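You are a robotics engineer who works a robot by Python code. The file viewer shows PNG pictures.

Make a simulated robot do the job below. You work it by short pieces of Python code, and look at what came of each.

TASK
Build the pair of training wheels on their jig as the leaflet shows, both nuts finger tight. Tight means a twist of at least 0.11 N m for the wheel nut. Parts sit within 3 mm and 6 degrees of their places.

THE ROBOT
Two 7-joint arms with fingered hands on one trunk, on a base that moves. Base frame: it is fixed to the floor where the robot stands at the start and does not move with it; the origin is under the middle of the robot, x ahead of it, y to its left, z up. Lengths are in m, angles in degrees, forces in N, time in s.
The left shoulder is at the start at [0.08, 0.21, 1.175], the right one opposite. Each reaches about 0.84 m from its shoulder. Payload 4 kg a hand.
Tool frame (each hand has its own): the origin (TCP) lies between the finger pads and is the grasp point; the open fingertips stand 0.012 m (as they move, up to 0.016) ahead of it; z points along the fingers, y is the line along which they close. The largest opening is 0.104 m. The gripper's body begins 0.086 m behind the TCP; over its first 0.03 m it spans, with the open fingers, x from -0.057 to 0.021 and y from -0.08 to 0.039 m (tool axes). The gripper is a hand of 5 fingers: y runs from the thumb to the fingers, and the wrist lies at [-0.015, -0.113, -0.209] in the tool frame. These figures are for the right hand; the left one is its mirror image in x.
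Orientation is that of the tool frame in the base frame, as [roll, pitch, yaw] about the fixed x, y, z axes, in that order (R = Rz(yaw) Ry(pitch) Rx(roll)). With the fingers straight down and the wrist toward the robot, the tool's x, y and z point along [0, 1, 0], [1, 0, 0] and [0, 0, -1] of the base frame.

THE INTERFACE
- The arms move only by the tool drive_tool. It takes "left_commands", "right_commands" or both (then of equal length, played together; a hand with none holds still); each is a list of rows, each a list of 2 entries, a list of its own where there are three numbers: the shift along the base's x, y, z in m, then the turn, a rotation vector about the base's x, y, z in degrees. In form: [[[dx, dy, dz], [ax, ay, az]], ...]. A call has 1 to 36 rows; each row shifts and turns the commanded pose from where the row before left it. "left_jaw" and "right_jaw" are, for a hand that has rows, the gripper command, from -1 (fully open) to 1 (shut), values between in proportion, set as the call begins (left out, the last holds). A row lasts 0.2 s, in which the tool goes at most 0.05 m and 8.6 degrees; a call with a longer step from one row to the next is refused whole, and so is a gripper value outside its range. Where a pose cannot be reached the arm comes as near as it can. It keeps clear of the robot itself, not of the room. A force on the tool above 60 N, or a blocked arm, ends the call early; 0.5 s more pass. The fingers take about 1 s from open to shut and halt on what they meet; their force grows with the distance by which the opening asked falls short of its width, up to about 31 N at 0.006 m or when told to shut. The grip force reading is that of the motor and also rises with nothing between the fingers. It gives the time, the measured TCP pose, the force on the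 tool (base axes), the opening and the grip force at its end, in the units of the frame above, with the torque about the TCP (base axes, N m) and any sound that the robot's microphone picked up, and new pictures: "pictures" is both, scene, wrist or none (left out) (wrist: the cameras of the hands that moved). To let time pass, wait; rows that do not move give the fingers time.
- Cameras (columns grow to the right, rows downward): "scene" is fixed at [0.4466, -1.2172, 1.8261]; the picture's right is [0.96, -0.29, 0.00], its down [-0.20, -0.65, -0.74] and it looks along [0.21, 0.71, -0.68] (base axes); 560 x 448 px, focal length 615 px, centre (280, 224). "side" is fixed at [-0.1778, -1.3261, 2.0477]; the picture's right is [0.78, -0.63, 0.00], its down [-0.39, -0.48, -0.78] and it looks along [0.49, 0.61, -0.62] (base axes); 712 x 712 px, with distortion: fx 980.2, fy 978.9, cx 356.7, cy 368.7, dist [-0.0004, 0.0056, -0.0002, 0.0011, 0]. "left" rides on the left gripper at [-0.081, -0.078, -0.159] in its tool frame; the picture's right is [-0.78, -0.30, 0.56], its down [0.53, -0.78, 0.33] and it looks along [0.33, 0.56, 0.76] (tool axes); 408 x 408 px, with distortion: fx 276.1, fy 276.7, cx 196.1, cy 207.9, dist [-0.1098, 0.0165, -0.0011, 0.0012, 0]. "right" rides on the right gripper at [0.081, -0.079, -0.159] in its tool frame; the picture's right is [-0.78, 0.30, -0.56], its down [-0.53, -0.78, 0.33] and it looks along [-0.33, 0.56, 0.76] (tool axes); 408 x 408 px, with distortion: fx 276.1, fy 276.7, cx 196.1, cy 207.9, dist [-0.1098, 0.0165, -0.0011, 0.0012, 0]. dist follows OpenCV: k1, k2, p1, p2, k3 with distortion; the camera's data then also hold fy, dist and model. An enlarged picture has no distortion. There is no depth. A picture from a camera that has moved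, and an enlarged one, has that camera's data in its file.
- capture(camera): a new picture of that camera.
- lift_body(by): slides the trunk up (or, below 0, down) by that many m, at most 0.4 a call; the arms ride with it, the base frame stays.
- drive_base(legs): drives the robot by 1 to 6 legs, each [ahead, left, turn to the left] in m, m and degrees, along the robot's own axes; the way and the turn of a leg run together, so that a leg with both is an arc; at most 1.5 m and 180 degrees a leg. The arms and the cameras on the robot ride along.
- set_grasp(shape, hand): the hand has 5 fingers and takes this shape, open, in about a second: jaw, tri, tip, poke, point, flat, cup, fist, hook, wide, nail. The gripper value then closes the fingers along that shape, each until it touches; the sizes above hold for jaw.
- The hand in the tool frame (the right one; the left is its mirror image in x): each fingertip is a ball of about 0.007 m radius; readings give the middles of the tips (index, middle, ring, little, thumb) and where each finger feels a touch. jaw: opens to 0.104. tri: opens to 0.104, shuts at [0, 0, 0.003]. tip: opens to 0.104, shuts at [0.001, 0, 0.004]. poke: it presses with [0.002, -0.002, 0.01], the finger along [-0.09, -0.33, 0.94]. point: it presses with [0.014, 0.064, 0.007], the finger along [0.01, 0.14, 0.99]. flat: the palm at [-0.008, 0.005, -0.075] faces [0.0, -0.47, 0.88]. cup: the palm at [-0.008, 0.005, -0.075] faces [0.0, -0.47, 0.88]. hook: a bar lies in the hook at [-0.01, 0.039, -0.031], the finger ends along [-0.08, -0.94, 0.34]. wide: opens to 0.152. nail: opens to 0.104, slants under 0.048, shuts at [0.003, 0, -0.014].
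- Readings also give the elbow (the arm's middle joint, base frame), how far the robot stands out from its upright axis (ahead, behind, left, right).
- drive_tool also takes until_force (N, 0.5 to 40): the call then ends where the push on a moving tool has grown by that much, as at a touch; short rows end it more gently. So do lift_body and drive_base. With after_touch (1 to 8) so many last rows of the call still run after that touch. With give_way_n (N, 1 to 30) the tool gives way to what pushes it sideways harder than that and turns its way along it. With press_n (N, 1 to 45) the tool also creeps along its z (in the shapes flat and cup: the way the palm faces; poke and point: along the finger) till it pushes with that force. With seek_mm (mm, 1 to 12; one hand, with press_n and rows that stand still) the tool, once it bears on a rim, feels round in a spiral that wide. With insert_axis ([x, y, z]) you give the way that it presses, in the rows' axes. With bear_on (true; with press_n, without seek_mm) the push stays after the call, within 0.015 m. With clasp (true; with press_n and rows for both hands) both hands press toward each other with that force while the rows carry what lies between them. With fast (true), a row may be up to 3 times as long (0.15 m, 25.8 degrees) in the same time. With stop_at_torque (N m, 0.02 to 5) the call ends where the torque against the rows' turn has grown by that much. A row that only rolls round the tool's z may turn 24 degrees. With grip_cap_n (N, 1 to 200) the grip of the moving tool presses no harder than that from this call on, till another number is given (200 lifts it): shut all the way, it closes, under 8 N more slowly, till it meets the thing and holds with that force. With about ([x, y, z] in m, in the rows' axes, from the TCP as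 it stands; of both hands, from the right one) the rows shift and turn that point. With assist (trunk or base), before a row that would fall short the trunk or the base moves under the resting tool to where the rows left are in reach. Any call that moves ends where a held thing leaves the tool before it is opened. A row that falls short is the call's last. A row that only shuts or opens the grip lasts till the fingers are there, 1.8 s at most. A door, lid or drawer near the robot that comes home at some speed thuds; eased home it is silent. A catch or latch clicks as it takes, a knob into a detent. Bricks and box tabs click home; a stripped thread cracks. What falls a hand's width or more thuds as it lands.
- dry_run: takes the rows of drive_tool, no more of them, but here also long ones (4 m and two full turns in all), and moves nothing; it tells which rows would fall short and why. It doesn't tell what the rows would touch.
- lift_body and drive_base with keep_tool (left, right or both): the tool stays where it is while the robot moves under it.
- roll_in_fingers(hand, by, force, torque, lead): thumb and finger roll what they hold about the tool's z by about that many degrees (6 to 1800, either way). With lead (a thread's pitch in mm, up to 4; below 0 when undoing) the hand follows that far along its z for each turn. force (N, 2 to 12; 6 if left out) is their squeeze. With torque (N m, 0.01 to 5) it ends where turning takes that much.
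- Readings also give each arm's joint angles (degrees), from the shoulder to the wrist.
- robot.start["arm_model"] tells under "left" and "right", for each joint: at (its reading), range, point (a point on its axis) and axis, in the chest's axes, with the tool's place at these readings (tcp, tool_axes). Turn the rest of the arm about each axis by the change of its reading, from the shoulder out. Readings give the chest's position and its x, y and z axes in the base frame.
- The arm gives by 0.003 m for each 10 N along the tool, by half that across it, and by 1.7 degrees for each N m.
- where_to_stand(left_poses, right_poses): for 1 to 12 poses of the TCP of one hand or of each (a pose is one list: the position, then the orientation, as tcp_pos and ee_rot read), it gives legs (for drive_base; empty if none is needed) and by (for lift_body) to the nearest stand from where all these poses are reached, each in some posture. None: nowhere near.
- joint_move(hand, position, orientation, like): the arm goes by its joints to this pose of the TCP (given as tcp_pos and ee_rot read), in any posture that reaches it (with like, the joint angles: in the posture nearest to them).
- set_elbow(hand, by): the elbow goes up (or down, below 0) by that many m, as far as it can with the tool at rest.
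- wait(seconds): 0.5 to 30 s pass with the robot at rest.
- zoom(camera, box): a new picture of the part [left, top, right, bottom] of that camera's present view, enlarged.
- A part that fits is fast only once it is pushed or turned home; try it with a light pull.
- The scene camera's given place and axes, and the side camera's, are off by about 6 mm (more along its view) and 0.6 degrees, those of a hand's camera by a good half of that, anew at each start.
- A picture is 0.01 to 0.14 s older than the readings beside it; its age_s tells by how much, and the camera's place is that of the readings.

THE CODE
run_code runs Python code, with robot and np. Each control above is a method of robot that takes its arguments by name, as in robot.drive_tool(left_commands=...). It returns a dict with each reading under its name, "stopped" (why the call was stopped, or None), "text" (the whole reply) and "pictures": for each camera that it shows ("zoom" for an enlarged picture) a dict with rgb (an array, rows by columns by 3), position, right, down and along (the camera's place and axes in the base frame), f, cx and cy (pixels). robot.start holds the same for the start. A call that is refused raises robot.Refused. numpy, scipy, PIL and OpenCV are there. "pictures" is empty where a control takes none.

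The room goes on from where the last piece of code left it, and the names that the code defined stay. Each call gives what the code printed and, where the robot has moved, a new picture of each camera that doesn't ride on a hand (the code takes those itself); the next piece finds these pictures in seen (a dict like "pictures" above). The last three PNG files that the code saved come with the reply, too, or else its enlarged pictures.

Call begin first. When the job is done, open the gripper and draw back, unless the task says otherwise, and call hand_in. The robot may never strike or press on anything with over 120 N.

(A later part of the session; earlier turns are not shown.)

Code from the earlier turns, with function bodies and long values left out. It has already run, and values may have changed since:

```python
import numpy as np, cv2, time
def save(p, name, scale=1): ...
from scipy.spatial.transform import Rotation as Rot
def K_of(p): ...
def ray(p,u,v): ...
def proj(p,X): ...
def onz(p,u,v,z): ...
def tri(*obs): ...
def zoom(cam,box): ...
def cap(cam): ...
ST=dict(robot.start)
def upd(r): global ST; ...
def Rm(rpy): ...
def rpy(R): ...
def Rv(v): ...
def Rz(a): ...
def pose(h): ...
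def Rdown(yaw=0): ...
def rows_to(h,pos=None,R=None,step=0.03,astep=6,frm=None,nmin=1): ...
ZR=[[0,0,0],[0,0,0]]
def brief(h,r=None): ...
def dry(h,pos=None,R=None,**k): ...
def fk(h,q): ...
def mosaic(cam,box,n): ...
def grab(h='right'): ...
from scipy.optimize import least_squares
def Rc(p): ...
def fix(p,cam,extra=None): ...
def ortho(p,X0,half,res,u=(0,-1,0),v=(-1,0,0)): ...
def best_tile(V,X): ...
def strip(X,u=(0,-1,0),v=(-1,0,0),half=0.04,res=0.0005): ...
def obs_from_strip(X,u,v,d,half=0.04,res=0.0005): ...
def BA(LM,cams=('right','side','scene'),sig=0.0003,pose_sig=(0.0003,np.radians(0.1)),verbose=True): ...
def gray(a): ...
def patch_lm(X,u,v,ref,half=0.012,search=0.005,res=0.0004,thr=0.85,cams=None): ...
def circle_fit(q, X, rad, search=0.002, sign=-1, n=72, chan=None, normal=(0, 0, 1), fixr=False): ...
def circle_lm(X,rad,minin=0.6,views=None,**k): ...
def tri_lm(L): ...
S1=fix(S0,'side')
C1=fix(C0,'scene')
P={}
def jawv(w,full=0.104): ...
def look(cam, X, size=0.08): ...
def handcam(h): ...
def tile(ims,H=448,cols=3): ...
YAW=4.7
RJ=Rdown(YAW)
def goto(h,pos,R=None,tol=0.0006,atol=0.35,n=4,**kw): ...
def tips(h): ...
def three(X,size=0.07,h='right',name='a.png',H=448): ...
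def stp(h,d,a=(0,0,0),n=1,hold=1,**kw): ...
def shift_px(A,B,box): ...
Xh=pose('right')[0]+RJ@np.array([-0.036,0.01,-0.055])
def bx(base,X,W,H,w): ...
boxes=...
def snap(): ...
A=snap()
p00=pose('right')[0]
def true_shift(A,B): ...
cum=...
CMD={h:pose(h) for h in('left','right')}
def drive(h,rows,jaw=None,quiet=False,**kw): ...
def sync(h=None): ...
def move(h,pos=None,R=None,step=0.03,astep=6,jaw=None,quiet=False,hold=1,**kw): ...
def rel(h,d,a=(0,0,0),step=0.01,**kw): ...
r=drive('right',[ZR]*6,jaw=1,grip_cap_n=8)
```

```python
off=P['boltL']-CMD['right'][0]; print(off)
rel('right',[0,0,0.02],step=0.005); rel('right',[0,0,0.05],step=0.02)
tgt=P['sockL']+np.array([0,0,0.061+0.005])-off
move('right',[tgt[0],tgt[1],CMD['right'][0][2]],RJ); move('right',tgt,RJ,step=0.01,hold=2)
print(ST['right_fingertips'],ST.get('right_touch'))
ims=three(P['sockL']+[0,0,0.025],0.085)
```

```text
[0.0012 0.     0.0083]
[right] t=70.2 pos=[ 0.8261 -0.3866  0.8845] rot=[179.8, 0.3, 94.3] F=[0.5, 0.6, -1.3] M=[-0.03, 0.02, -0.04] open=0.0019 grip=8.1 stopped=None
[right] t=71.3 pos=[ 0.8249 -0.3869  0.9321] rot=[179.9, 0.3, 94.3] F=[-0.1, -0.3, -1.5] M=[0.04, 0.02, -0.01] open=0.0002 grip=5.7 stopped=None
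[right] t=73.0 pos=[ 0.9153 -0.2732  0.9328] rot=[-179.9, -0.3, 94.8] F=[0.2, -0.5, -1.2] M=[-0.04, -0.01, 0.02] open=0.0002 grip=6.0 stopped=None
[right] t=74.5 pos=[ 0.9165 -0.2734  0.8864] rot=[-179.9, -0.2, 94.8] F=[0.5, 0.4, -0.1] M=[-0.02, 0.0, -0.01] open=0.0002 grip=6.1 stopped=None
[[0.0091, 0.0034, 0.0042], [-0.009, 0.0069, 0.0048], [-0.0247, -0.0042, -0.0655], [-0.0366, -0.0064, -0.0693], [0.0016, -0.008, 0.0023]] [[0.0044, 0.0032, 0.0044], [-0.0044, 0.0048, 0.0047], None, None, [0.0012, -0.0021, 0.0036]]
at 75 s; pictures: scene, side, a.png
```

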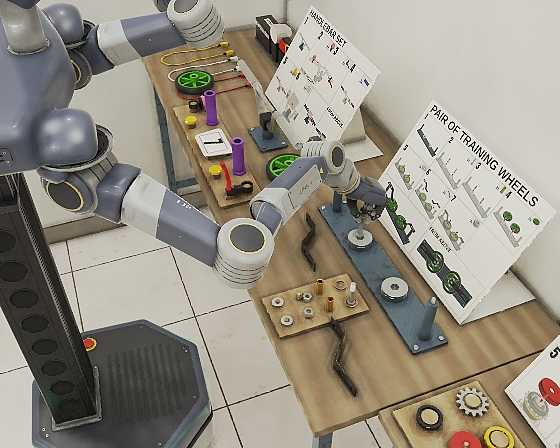

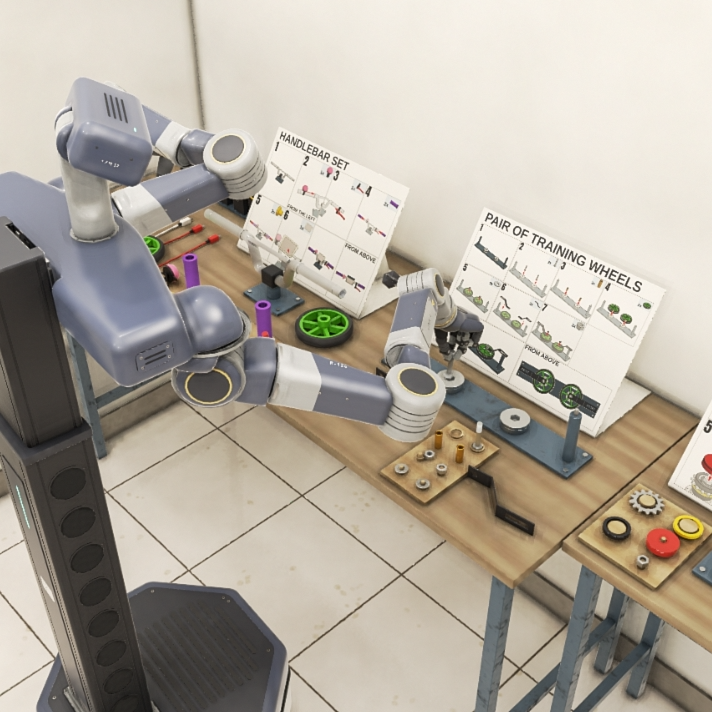

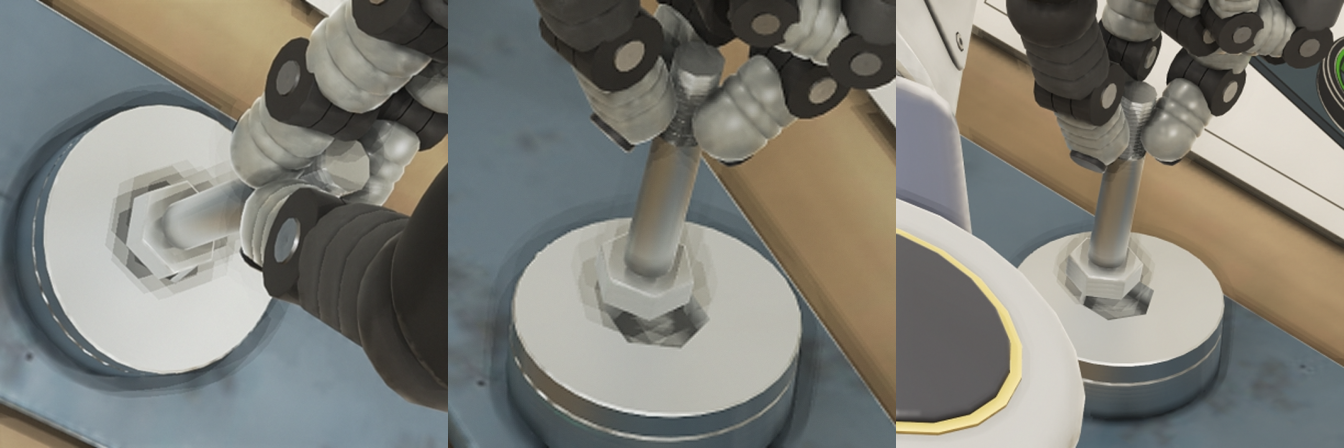

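```python
def align_on(q,X,rad,**k):
    # turn the hand camera a little so that a known circle falls where it is seen
    c=circle_fit(q,X,rad,fixr=True,**k)
    if c is None or c[2]<0.25: print('no align',c); return np.eye(3)
    a=c[0]-q['position']; b=np.array(X)-q['position']; a/=np.linalg.norm(a); b/=np.linalg.norm(b)
    print('align',q['cam'],((c[0]-X)*1000).round(2),round(c[2],2))
    return Rot.from_rotvec(np.cross(a,b)).as_matrix()
def turn_cam(q,R):
    q=dict(q)
    for k in('right','down','along'): q[k]=R@q[k]
    return q
def circ(C,r,R=np.eye(3),n=48,a0=0):
    t=np.radians(a0)+np.arange(n+1)*2*np.pi/n
    return np.array(C)+np.stack([r*np.cos(t),r*np.sin(t),0*t],1)@R.T
def hexa(C,af,R): return circ(C,af/np.sqrt(3),R,6,30)
def sil(q,A,B,r):
    A=np.array(A);B=np.array(B); n=np.cross(B-A,(A+B)/2-q['position']); n/=np.linalg.norm(n)
    return [np.array([A+n*r,B+n*r]),np.array([A-n*r,B-n*r])]
def draw(q,lines,S=640,cols=None):
    a=q['rgb']; h_,w_=a.shape[:2]; x0=(w_-h_)//2; s=S/h_
    im=cv2.resize(a[:,x0:x0+h_],(S,S),interpolation=cv2.INTER_CUBIC).copy()
    for i,L in enumerate(lines):
        uv=(np.atleast_2d(proj(q,L))-[x0,0])*s-0.5
        cv2.polylines(im,[(uv*16).round().astype(np.int32)],False,(255,0,0) if cols is None else cols[i],1,cv2.LINE_AA,4)
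    return im
def unS(q,u,v,S=640):
    h_,w_=q['rgb'].shape[:2]; s=S/h_; return q,u/s+(w_-h_)//2,v/s
Ral=[align_on(q,P['sockL'],0.028) for q in ims]
Q=[turn_cam(look(c,P['sockL']+[0,0,0.018],0.05),R_) for c,R_ in zip(('right','scene','side'),Ral)]
save(np.hstack([draw(q,[hexa(P['sockL'],0.0178,Rz(YAW))]) for q in Q]),'a.png')
```

```text
align right [0.92 0.6  0.  ] 0.78
align scene [0.12 0.17 0.  ] 0.92
align side [-0.06  0.09  0.  ] 0.74
at 75 s; pictures: a.png
```

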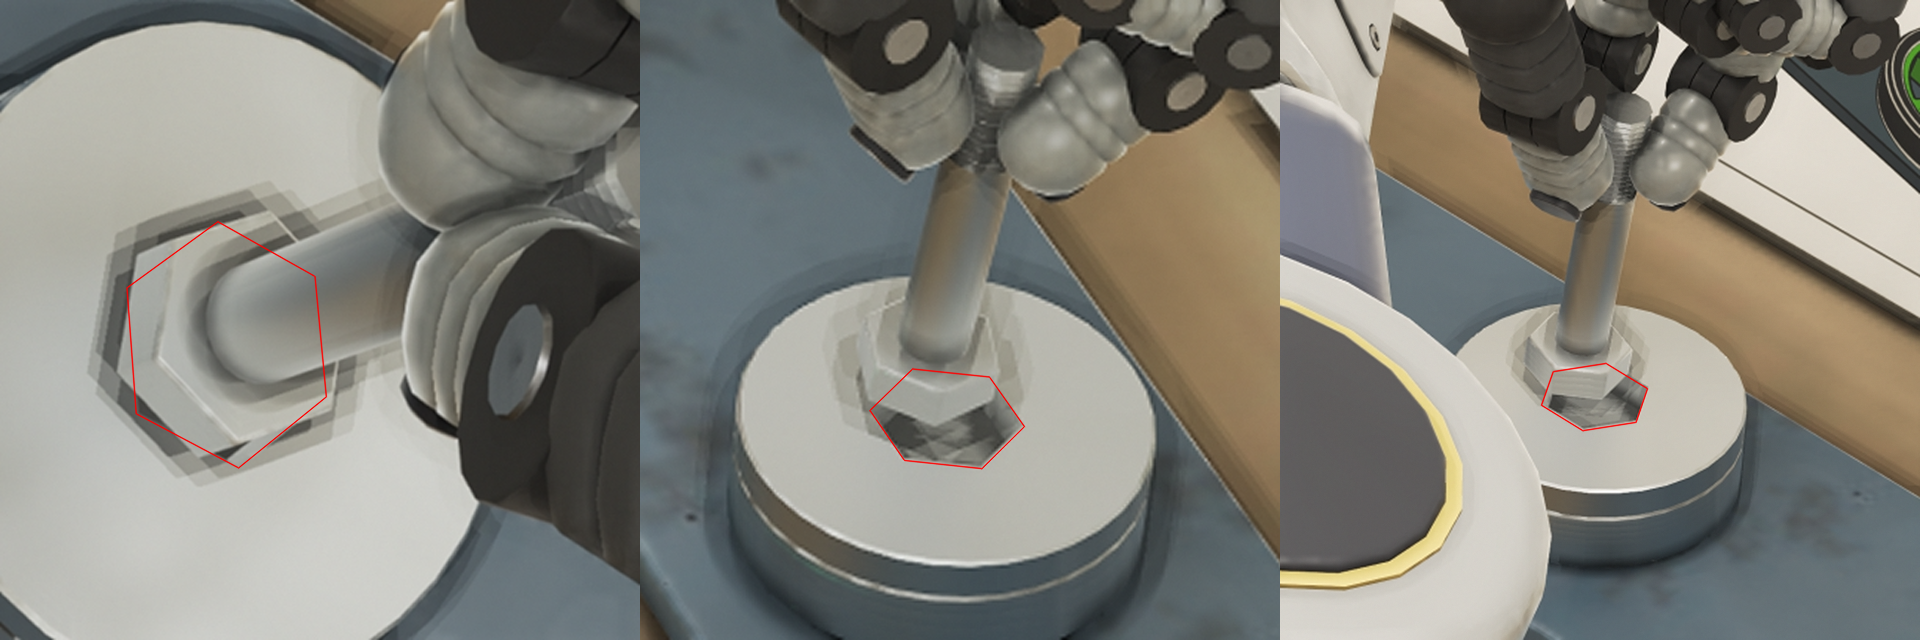

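```python
def seg_dist(pt,uv):
    A=uv[:-1];B=uv[1:]; d=B-A; t=np.clip(((pt-A)*d).sum(1)/np.maximum((d*d).sum(1),1e-9),0,1)
    return np.linalg.norm(A+t[:,None]*d-pt,axis=1).min()
def fit_model(model,x0,clicks,prior=None):
    # clicks: (picture,u,v,part); part ending in '*' is a set of points, else a set of lines
    def f(x):
        out=[]
        for q,u,v,name in clicks:
            L=model(x,q)[name.rstrip('*')]; sc=(x[:3]-q['position'])@q['along']/q['f']*1000; pt=np.array([u,v])
            if name.endswith('*'):
                uv=np.atleast_2d(proj(q,np.vstack(L))); d=uv-pt; out+=list(d[np.linalg.norm(d,axis=1).argmin()]*sc)
            else: out.append(min(seg_dist(pt,proj(q,l)) for l in L)*sc)
        if prior is not None: out+=list(prior(x))
        return np.array(out)
    s=least_squares(f,x0,x_scale=[1e-3]*3+[1]*(len(x0)-3),diff_step=None,loss='soft_l1',f_scale=0.3)
    print('rms mm',np.sqrt(np.mean(s.fun**2)).round(3),'max',np.abs(s.fun).max().round(2)); return s.x
def bolt_model(x,q):
    R=Rv([x[3],x[4],0])@Rz(x[5]); B=np.array(x[:3]); a=R[:,2]
    return {'hex':[hexa(B+a*0.0064,0.017,R)],'hexb':[hexa(B,0.017,R)],'sh':sil(q,B+a*0.0064,B+a*0.061,0.005),'top':[np.array([B+a*0.061]*2)],'tc':[circ(B+a*0.061,0.005,R)]}
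def ck(q,name,pts,S=640): return [(*unS(q,u,v,S),name) for u,v in pts]
def showfit(Q,model,x,extra=[],name='a.png',S=640):
    ims=[]
    for q in Q:
        L=sum(model(x,q).values(),[]); ims.append(draw(q,L+extra,S,[(255,0,0)]*len(L)+[(0,255,255)]*len(extra)))
    save(np.hstack(ims),name)
cl=ck(Q[0],'hex*',[(159,360),(170,240),(273,211),(243,438)])+ck(Q[0],'sh',[(250,257),(380,212),(290,383),(400,343)])
cl+=ck(Q[1],'hex*',[(226,362),(232,316),(298,393),(353,368)])+ck(Q[1],'sh',[(265,310),(292,190),(335,325),(367,190)])+ck(Q[1],'top*',[(364,47)])
cl+=ck(Q[2],'hex*',[(252,345),(272,369),(322,374),(351,354)])+ck(Q[2],'sh',[(282,320),(298,215),(332,325),(347,215)])+ck(Q[2],'top*',[(347,109)])
best=None
x=fit_model(bolt_model,np.r_[P['sockL']+[-0.002,0,0.006],0,4,-15],cl); print((x[:3]-P['sockL'])*1000,x[3:])
showfit(Q,bolt_model,x)
```

```text
rms mm 0.582 max 1.47
[-2.6306  3.2499  5.4822] [  3.0399   4.4719 -14.0335]
at 75 s; pictures: a.png
```

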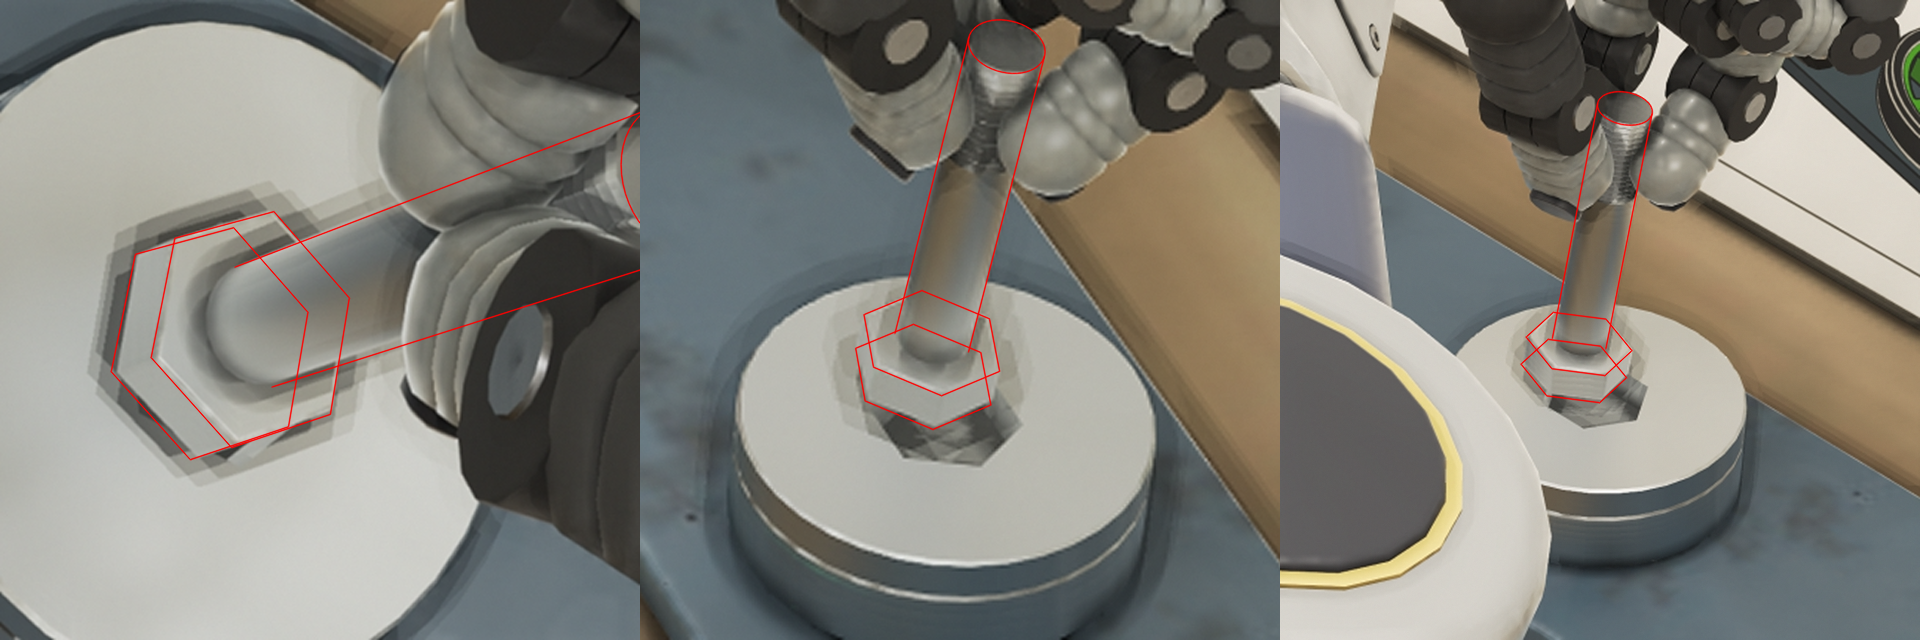

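```python
BD=[17,6.4,61]
def bolt_model(x,q):
    af,hh,LL=(np.array(x[6:9]) if len(x)>6 else np.array(BD))/1000
    R=Rv([x[3],x[4],0])@Rz(x[5]); B=np.array(x[:3]); a=R[:,2]
    return {'hex':[hexa(B+a*hh,af,R)],'hexb':[hexa(B,af,R)],'sh':sil(q,B+a*hh,B+a*LL,0.005),'top':[np.array([B+a*LL]*2)],'tc':[circ(B+a*LL,0.005,R)]}
cl2=cl+ck(Q[0],'hexb*',[(117,372),(137,255),(194,456)])+ck(Q[1],'hexb*',[(296,425)])+ck(Q[2],'hexb*',[(320,399),(270,394)])
x=fit_model(bolt_model,np.r_[x[:6],16.5,6.4,61],cl2); print((x[:3]-P['sockL'])*1000,x[3:])
BD=list(x[6:9]); x=x[:6]
def correct(h,Xobj,Robj,Xt,Rt,**kw):
    # move the hand so that the held thing goes from pose obj to pose t
    p,R=CMD[h]; dR=Rt@Robj.T
    return move(h,np.array(Xt)+dR@(p-np.array(Xobj)),dR@R,**kw)
Rb=Rv([x[3],x[4],0])@Rz(x[5])
correct('right',x[:3],Rb,P['sockL']+[0,0,0.004],Rz(YAW),step=0.004,astep=4,hold=2)
def views(X,size,ref=None,rad=0.028,h='right',cams=None,**k):
    out=[]
    for c in cams or (h,'scene','side'):
        q=look(c,X,size)
        if ref is not None and c in('left','right'): q=turn_cam(q,align_on(look(c,ref,rad*2.8),ref,rad,**k))
        out.append(q)
    return out
Q=views(P['sockL']+[0,0,0.018],0.05,P['sockL'])
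x=np.r_[P['sockL']+[0,0,0.004],0,0,YAW]
showfit(Q,bolt_model,x)
```

```text
rms mm 0.473 max 1.49
[-2.4695  3.2434  5.715 ] [  2.9739   4.2874 -13.4381  16.2538   6.0763  60.6085]
[right] t=76.0 pos=[ 0.9152 -0.2747  0.8837] rot=[175.8, 3.2, 112.7] F=[-0.1, 0.6, -1.2] M=[-0.02, 0.01, 0.0] open=0.0002 grip=6.3 stopped=None
align right [-0.36  0.78  0.  ] 0.88
at 76 s; pictures: scene, side, a.png
```

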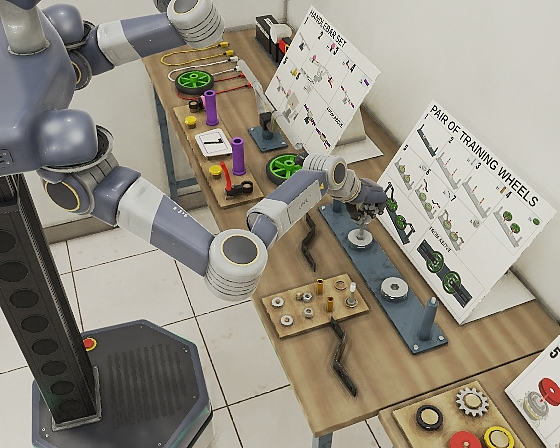

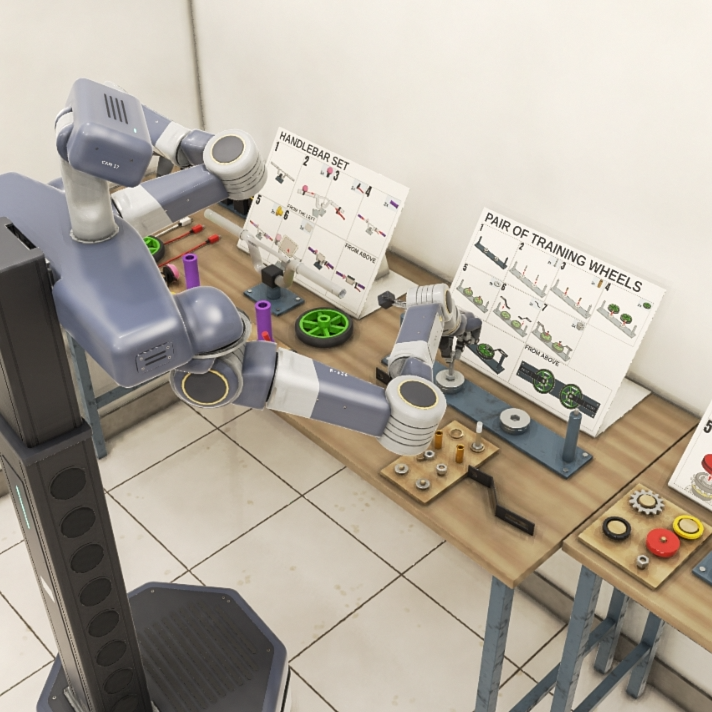

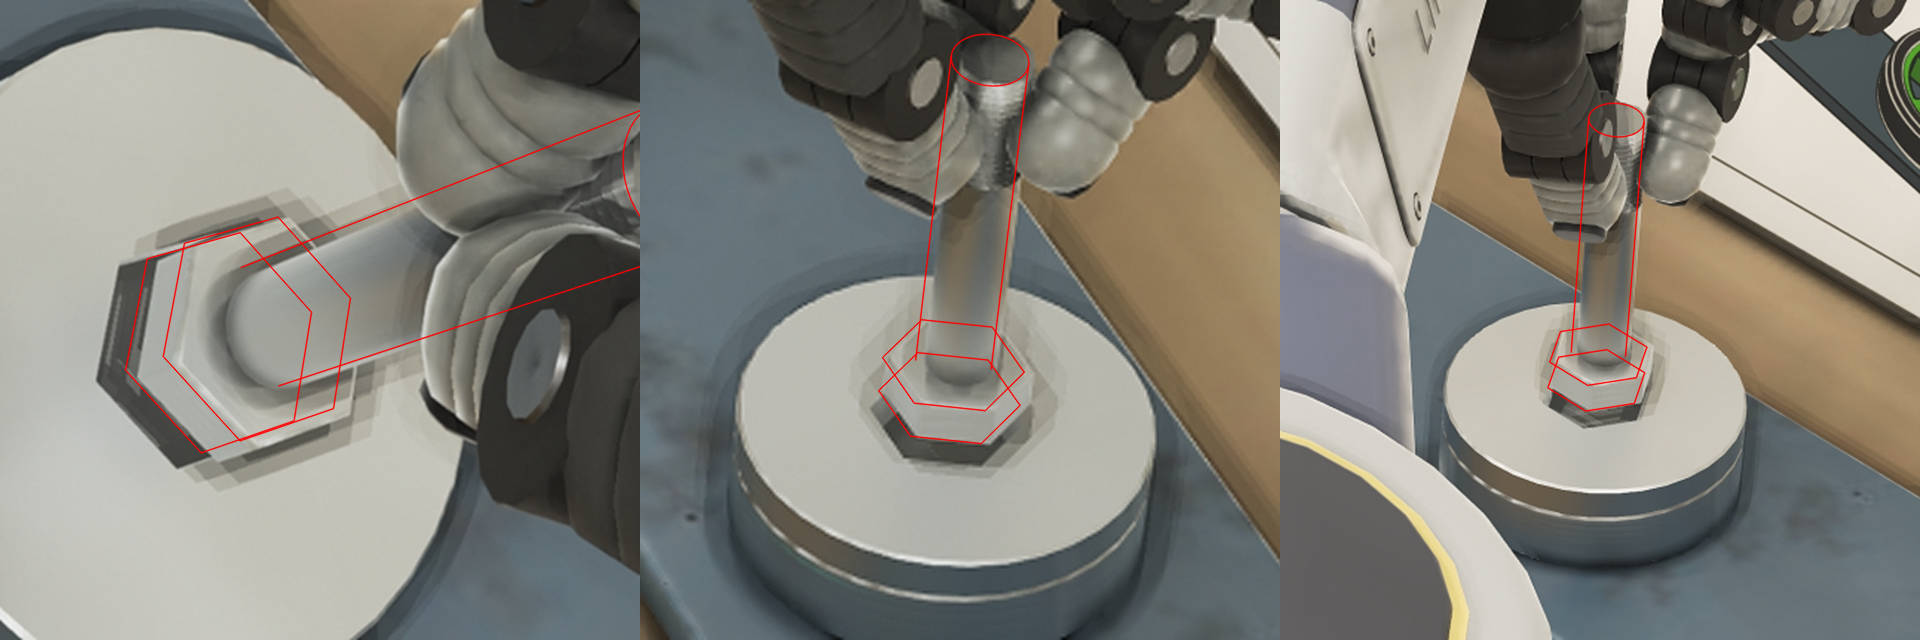

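```python
cl=ck(Q[0],'hex*',[(181,364),(200,250),(263,443),(352,411)])+ck(Q[0],'hexb*',[(139,376),(160,266),(217,458)])+ck(Q[0],'sh',[(270,265),(410,213),(305,387),(420,350)])
cl+=ck(Q[1],'hex*',[(255,366),(284,413),(357,420),(392,381)])+ck(Q[1],'hexb*',[(281,440),(353,446)])+ck(Q[1],'sh',[(290,330),(300,220),(363,340),(377,200)])+ck(Q[1],'top*',[(352,62)])
cl+=ck(Q[2],'hex*',[(279,367),(316,389),(363,383),(374,355)])+ck(Q[2],'hexb*',[(314,413),(361,404)])+ck(Q[2],'sh',[(300,330),(304,250),(352,330),(358,220)])
x=fit_model(bolt_model,np.r_[x[:6],BD],cl); print((x[:3]-P['sockL'])*1000,x[3:])
BD=list(x[6:9]); x=x[:6]
correct('right',x[:3],Rv([x[3],x[4],0])@Rz(x[5]),P['sockL']+[0,0,0.0015],Rz(YAW),step=0.004,astep=4,hold=2)
Q=views(P['sockL']+[0,0,0.018],0.05,P['sockL'])
x=np.r_[P['sockL']+[0,0,0.0015],0,0,YAW]
showfit(Q,bolt_model,x)
```

```text
rms mm 0.285 max 0.92
[ 0.9735 -1.3055  3.8668] [-0.6423 -0.928   4.8372 15.9608  5.5376 60.9595]
[right] t=76.7 pos=[ 0.9144 -0.275   0.8818] rot=[176.5, 2.5, 112.7] F=[0.4, -0.4, 0.0] M=[0.01, -0.02, 0.0] open=0.0002 grip=5.8 stopped=None
align right [0.73 0.54 0.  ] 0.82
at 77 s; pictures: scene, side, a.png
```

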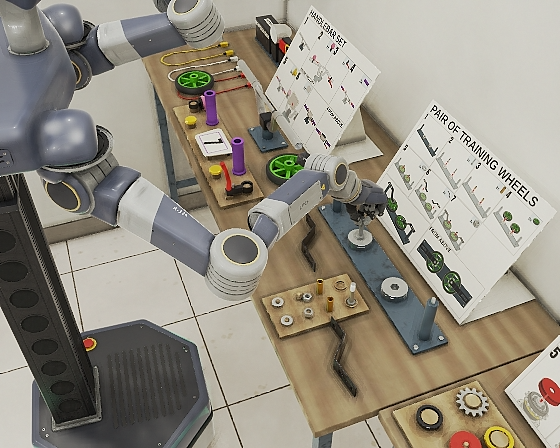

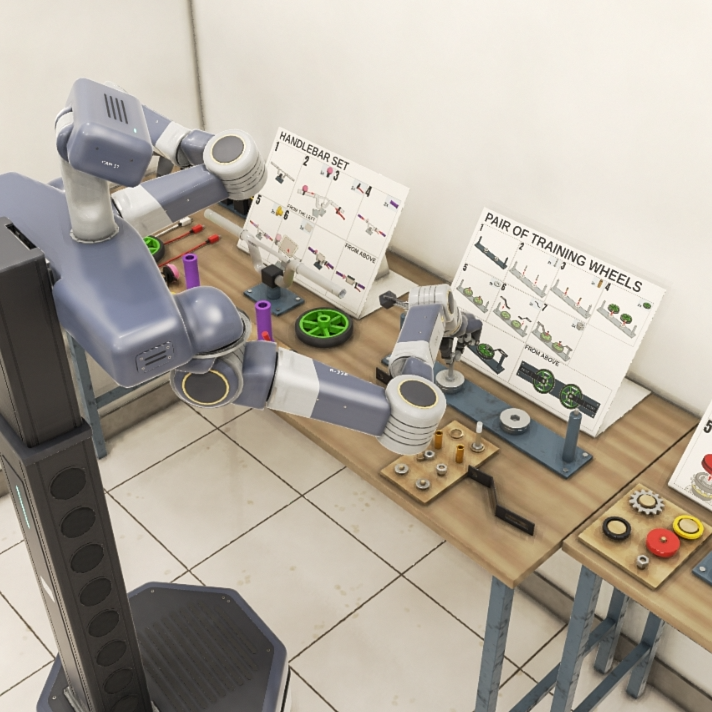

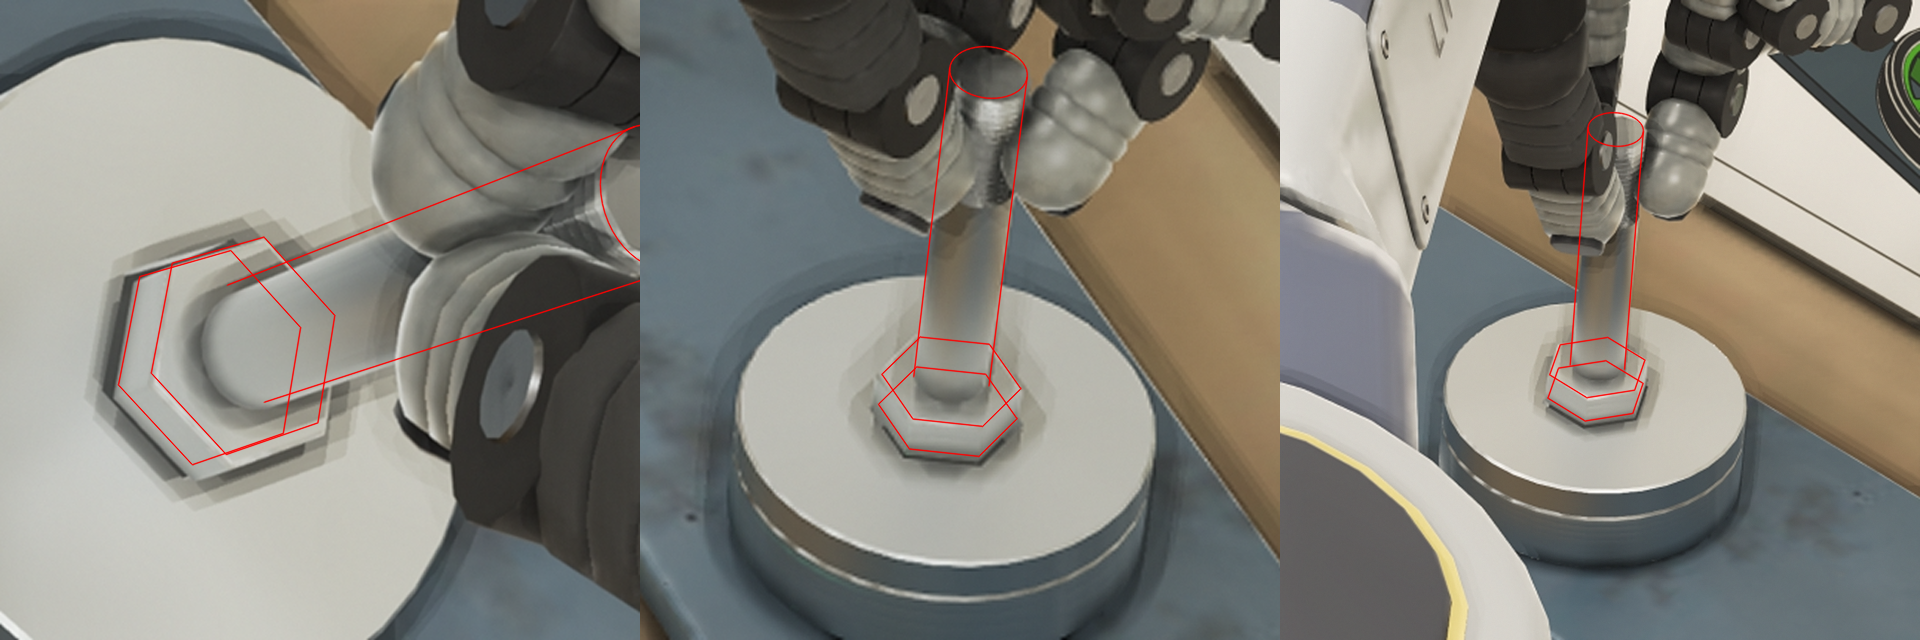

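```python
z0=CMD['right'][0][2]
r=drive('right',[[[0.00003,0.00003,-0.001],[0,0,0]]]*11,until_force=3); print(z0-r['right_tcp_pos'][2])
Q=views(P['sockL']+[0,0,0.018],0.05,P['sockL'])
x=np.r_[P['sockL']+[0,0,-0.006],0,0,YAW]
showfit(Q,bolt_model,x)
```

```text
[right] t=79.4 pos=[ 0.914  -0.2729  0.8743] rot=[176.5, 2.5, 112.7] F=[0.1, -0.1, -0.7] M=[0.0, 0.0, 0.01] open=0.0002 grip=7.1 stopped=stopped in row 11 (right hand): the force on the tool changed by as much as was asked; the commanded pose now lies on the row's line, as far along as the tool got
0.007321047578664919
align right [ 0.85 -0.38  0.  ] 0.82
at 79 s; pictures: scene, side, a.png
```

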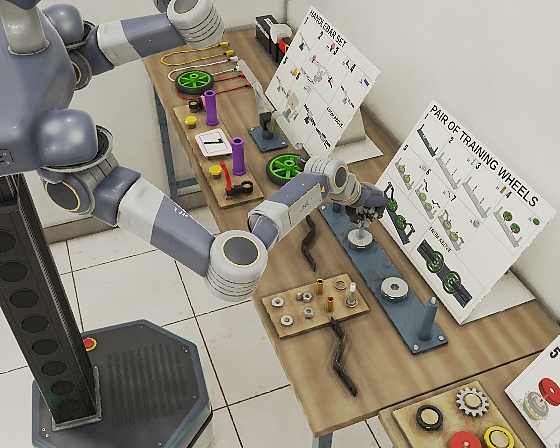

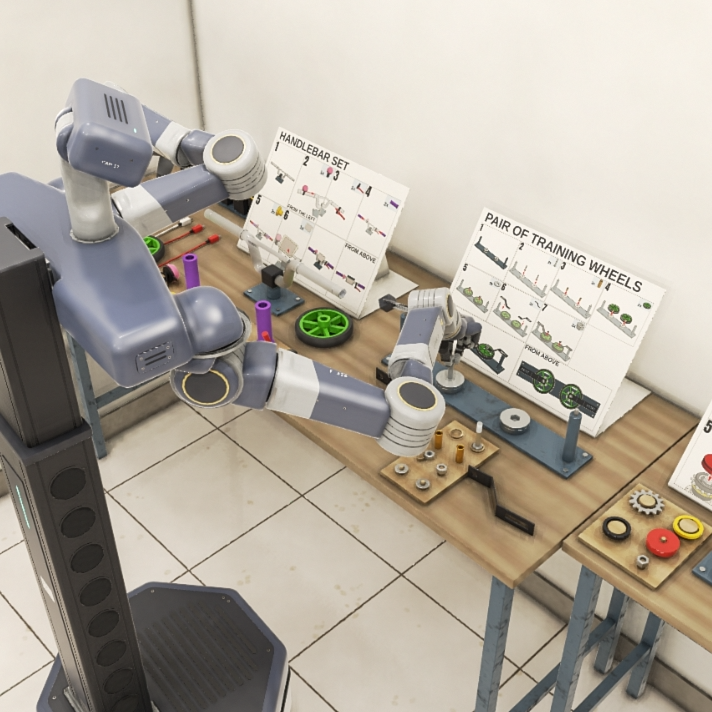

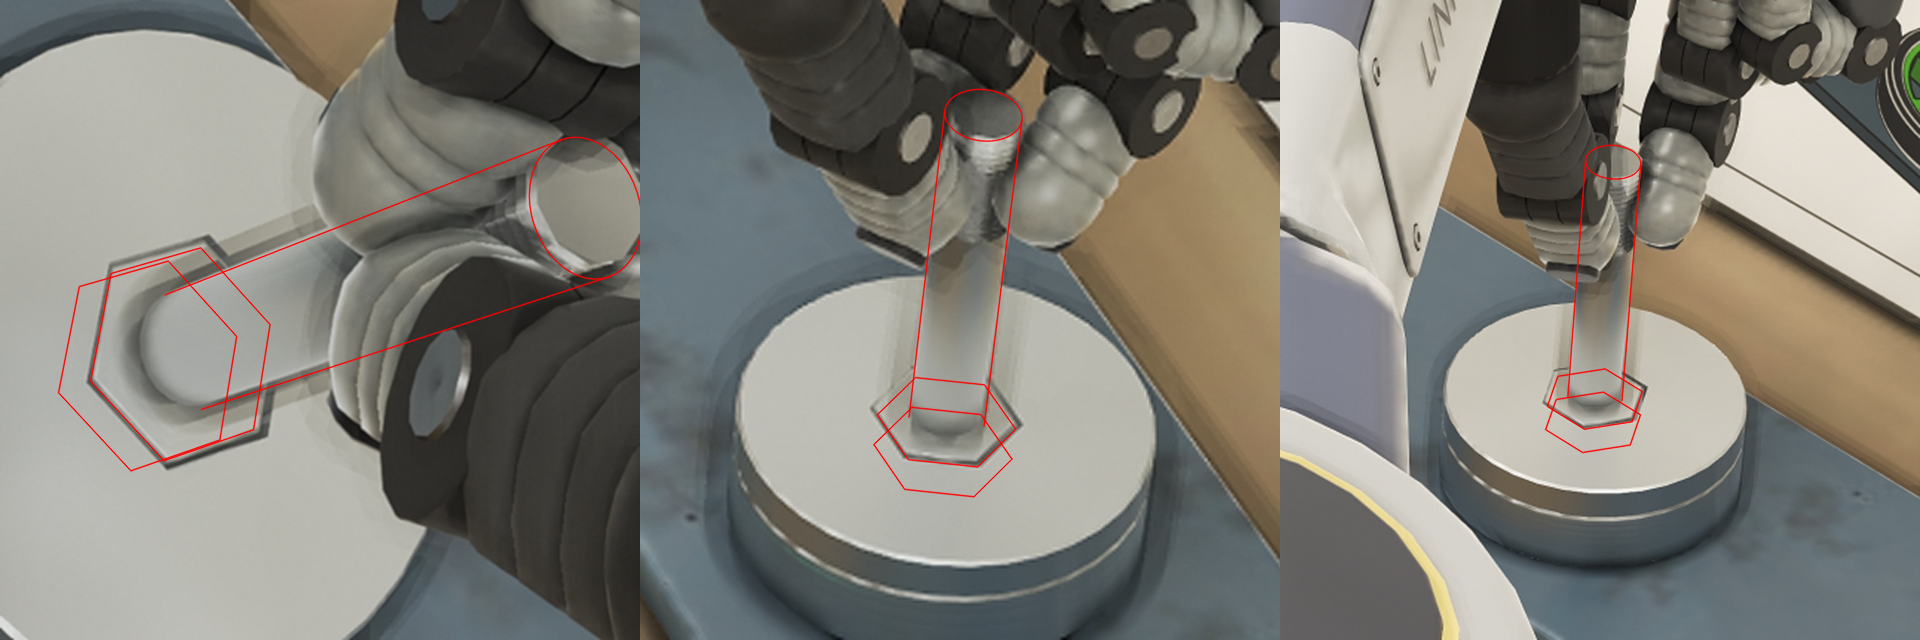

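```python
drive('right',[ZR]*4,jaw=jawv(0.03))
rel('right',[0,0,0.065],step=0.015)
Q1=look('scene',P['sockL']+[0,0,0.025],0.08)
move('right',[P['boltR'][0],P['boltR'][1],0.94],RJ)
upd(robot.set_grasp(shape='tip',hand='right'))
drive('right',[ZR]*4,jaw=jawv(0.026),quiet=True)
g=P['boltR']
move('right',[g[0],g[1],0.862],RJ,step=0.015,hold=2)
print(tips('right')[[0,4]]-g, ST['right_fingertips'])
ims=three(g-[0,0,0.02],0.08); save(tile(ims+[Q1],448,4),'a.png')
```

```text
[right] t=80.9 pos=[ 0.9139 -0.2728  0.8744] rot=[176.5, 2.5, 112.7] F=[0.2, -0.5, 0.3] M=[0.03, 0.0, -0.01] open=0.03 grip=0.2 stopped=None
[right] t=82.3 pos=[ 0.914  -0.2727  0.9402] rot=[176.5, 2.5, 112.7] F=[-0.4, 0.1, 0.8] M=[-0.01, 0.0, -0.02] open=0.03 grip=0.1 stopped=None
[right] t=84.3 pos=[ 0.8326 -0.4387  0.9379] rot=[-179.9, -0.4, 94.7] F=[0.3, 0.8, 0.3] M=[-0.03, -0.02, -0.02] open=0.03 grip=0.1 stopped=None
[right] t=89.5 pos=[ 0.8305 -0.4396  0.8625] rot=[-179.9, -0.4, 94.7] F=[1.0, 0.3, -0.3] M=[0.0, -0.01, 0.02] open=0.028 grip=0.1 stopped=None
[[ 0.0184  0.0004 -0.013 ]
 [-0.0216 -0.0025 -0.0106]] [[-0.0001, 0.0191, 0.0046], [-0.0088, -0.0046, -0.0472], [-0.0251, -0.0072, -0.0548], [-0.0353, -0.0076, -0.0617], [0.0003, -0.021, 0.0023]]
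at 90 s; pictures: scene, side, a.png
```

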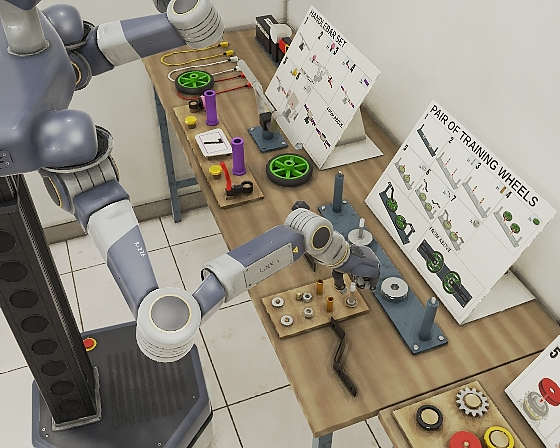

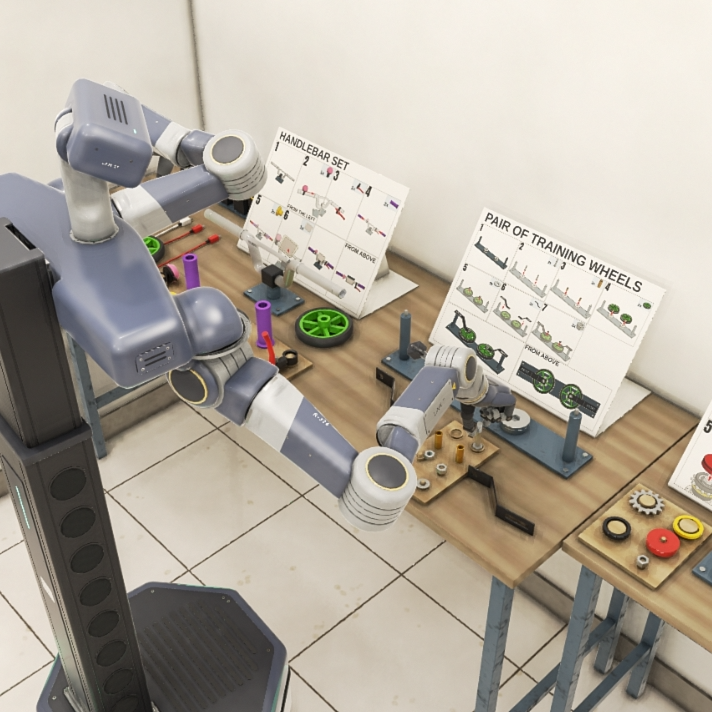

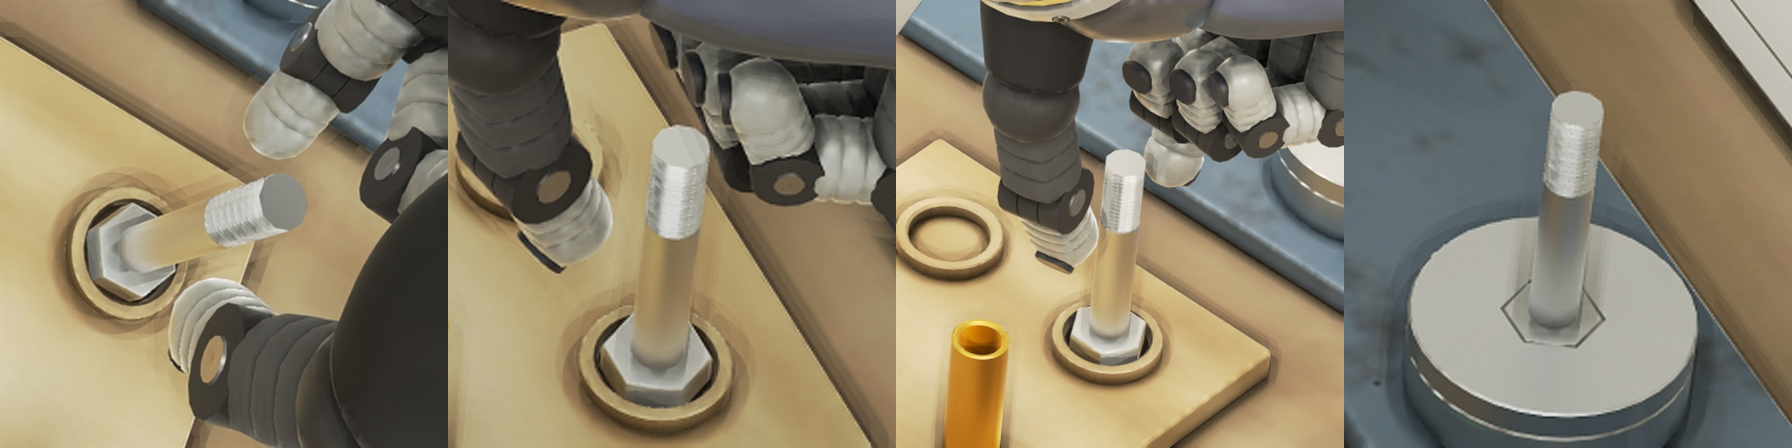

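```python
c=circle_fit(ims[0],g,0.005,search=0.002,fixr=True); print((c[0]-g)*1000,c[2]); print('true tcp - bolt',(pose('right')[0]-c[0])*1000)
e=pose('right')[0]-c[0]; e[2]=0
e-= RJ@np.array([-0.0004,0.0007,0])
if np.linalg.norm(e)>0.0009: rel('right',-e)
r=drive('right',[ZR]*6,jaw=1,grip_cap_n=10); print(ST['right_fingertips'],ST.get('right_touch'))
three(g-[0,0,0.02],0.08,name='b.png')
off=g-CMD['right'][0]; print(off)
rel('right',[0,0,0.02],step=0.005); rel('right',[0,0,0.02],step=0.01)
tgt=P['sockR']+np.array([0,0,0.061+0.005])-off
move('right',[tgt[0],tgt[1],CMD['right'][0][2]],RJ,step=0.02); move('right',tgt,RJ,step=0.01,hold=2)
Q=views(P['sockR']+[0,0,0.02],0.055,P['sockR'])
BD=[16.4,6,61]
x=np.r_[P['sockR']+[0,0,0.005],0,0,YAW]
showfit(Q,bolt_model,x)
```

```text
[-0.6577  0.948   0.    ] 0.3611111111111111
true tcp - bolt [ 0.0289 -2.046  -8.3424]
[right] t=90.1 pos=[ 0.8321 -0.4376  0.8624] rot=[-179.9, -0.4, 94.7] F=[-0.5, -0.4, -0.2] M=[0.02, -0.01, -0.04] open=0.028 grip=0.0 stopped=None
[right] t=92.6 pos=[ 0.8321 -0.4377  0.8623] rot=[-179.9, -0.4, 94.7] F=[0.3, -0.5, -0.5] M=[0.01, 0.03, 0.02] open=0.0072 grip=7.5 stopped=None
[[0.0004, 0.0077, 0.0042], [-0.0094, -0.0038, -0.0571], [-0.0259, -0.0073, -0.0642], [-0.0354, -0.006, -0.0686], [-0.0004, -0.012, 0.0025]] [[0.0, 0.0025, 0.0048], None, None, None, [-0.0006, -0.0059, 0.0041]]
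[-0.0007 -0.0012  0.0086]
[right] t=93.9 pos=[ 0.8324 -0.4373  0.8821] rot=[-179.9, -0.4, 94.7] F=[-0.1, 0.8, -0.7] M=[0.02, 0.0, 0.0] open=0.0072 grip=9.9 stopped=None
[right] t=94.9 pos=[ 0.8308 -0.4365  0.9031] rot=[-179.7, 0.0, 94.6] F=[-0.6, -0.4, 0.1] M=[-0.02, -0.02, 0.01] open=0.0076 grip=9.7 stopped=None
[right] t=96.6 pos=[ 0.9311 -0.4352  0.9024] rot=[179.8, 0.1, 94.7] F=[0.2, 0.8, 0.1] M=[-0.01, 0.0, 0.0] open=0.0074 grip=10.2 stopped=None
[right] t=97.5 pos=[ 0.9311 -0.435   0.8832] rot=[179.8, 0.1, 94.7] F=[1.2, 0.0, 0.2] M=[-0.07, -0.02, 0.02] open=0.0072 grip=10.8 stopped=None
align right [ 1.84 -0.62  0.  ] 0.85
at 98 s; pictures: scene, side, b.png, a.png
```

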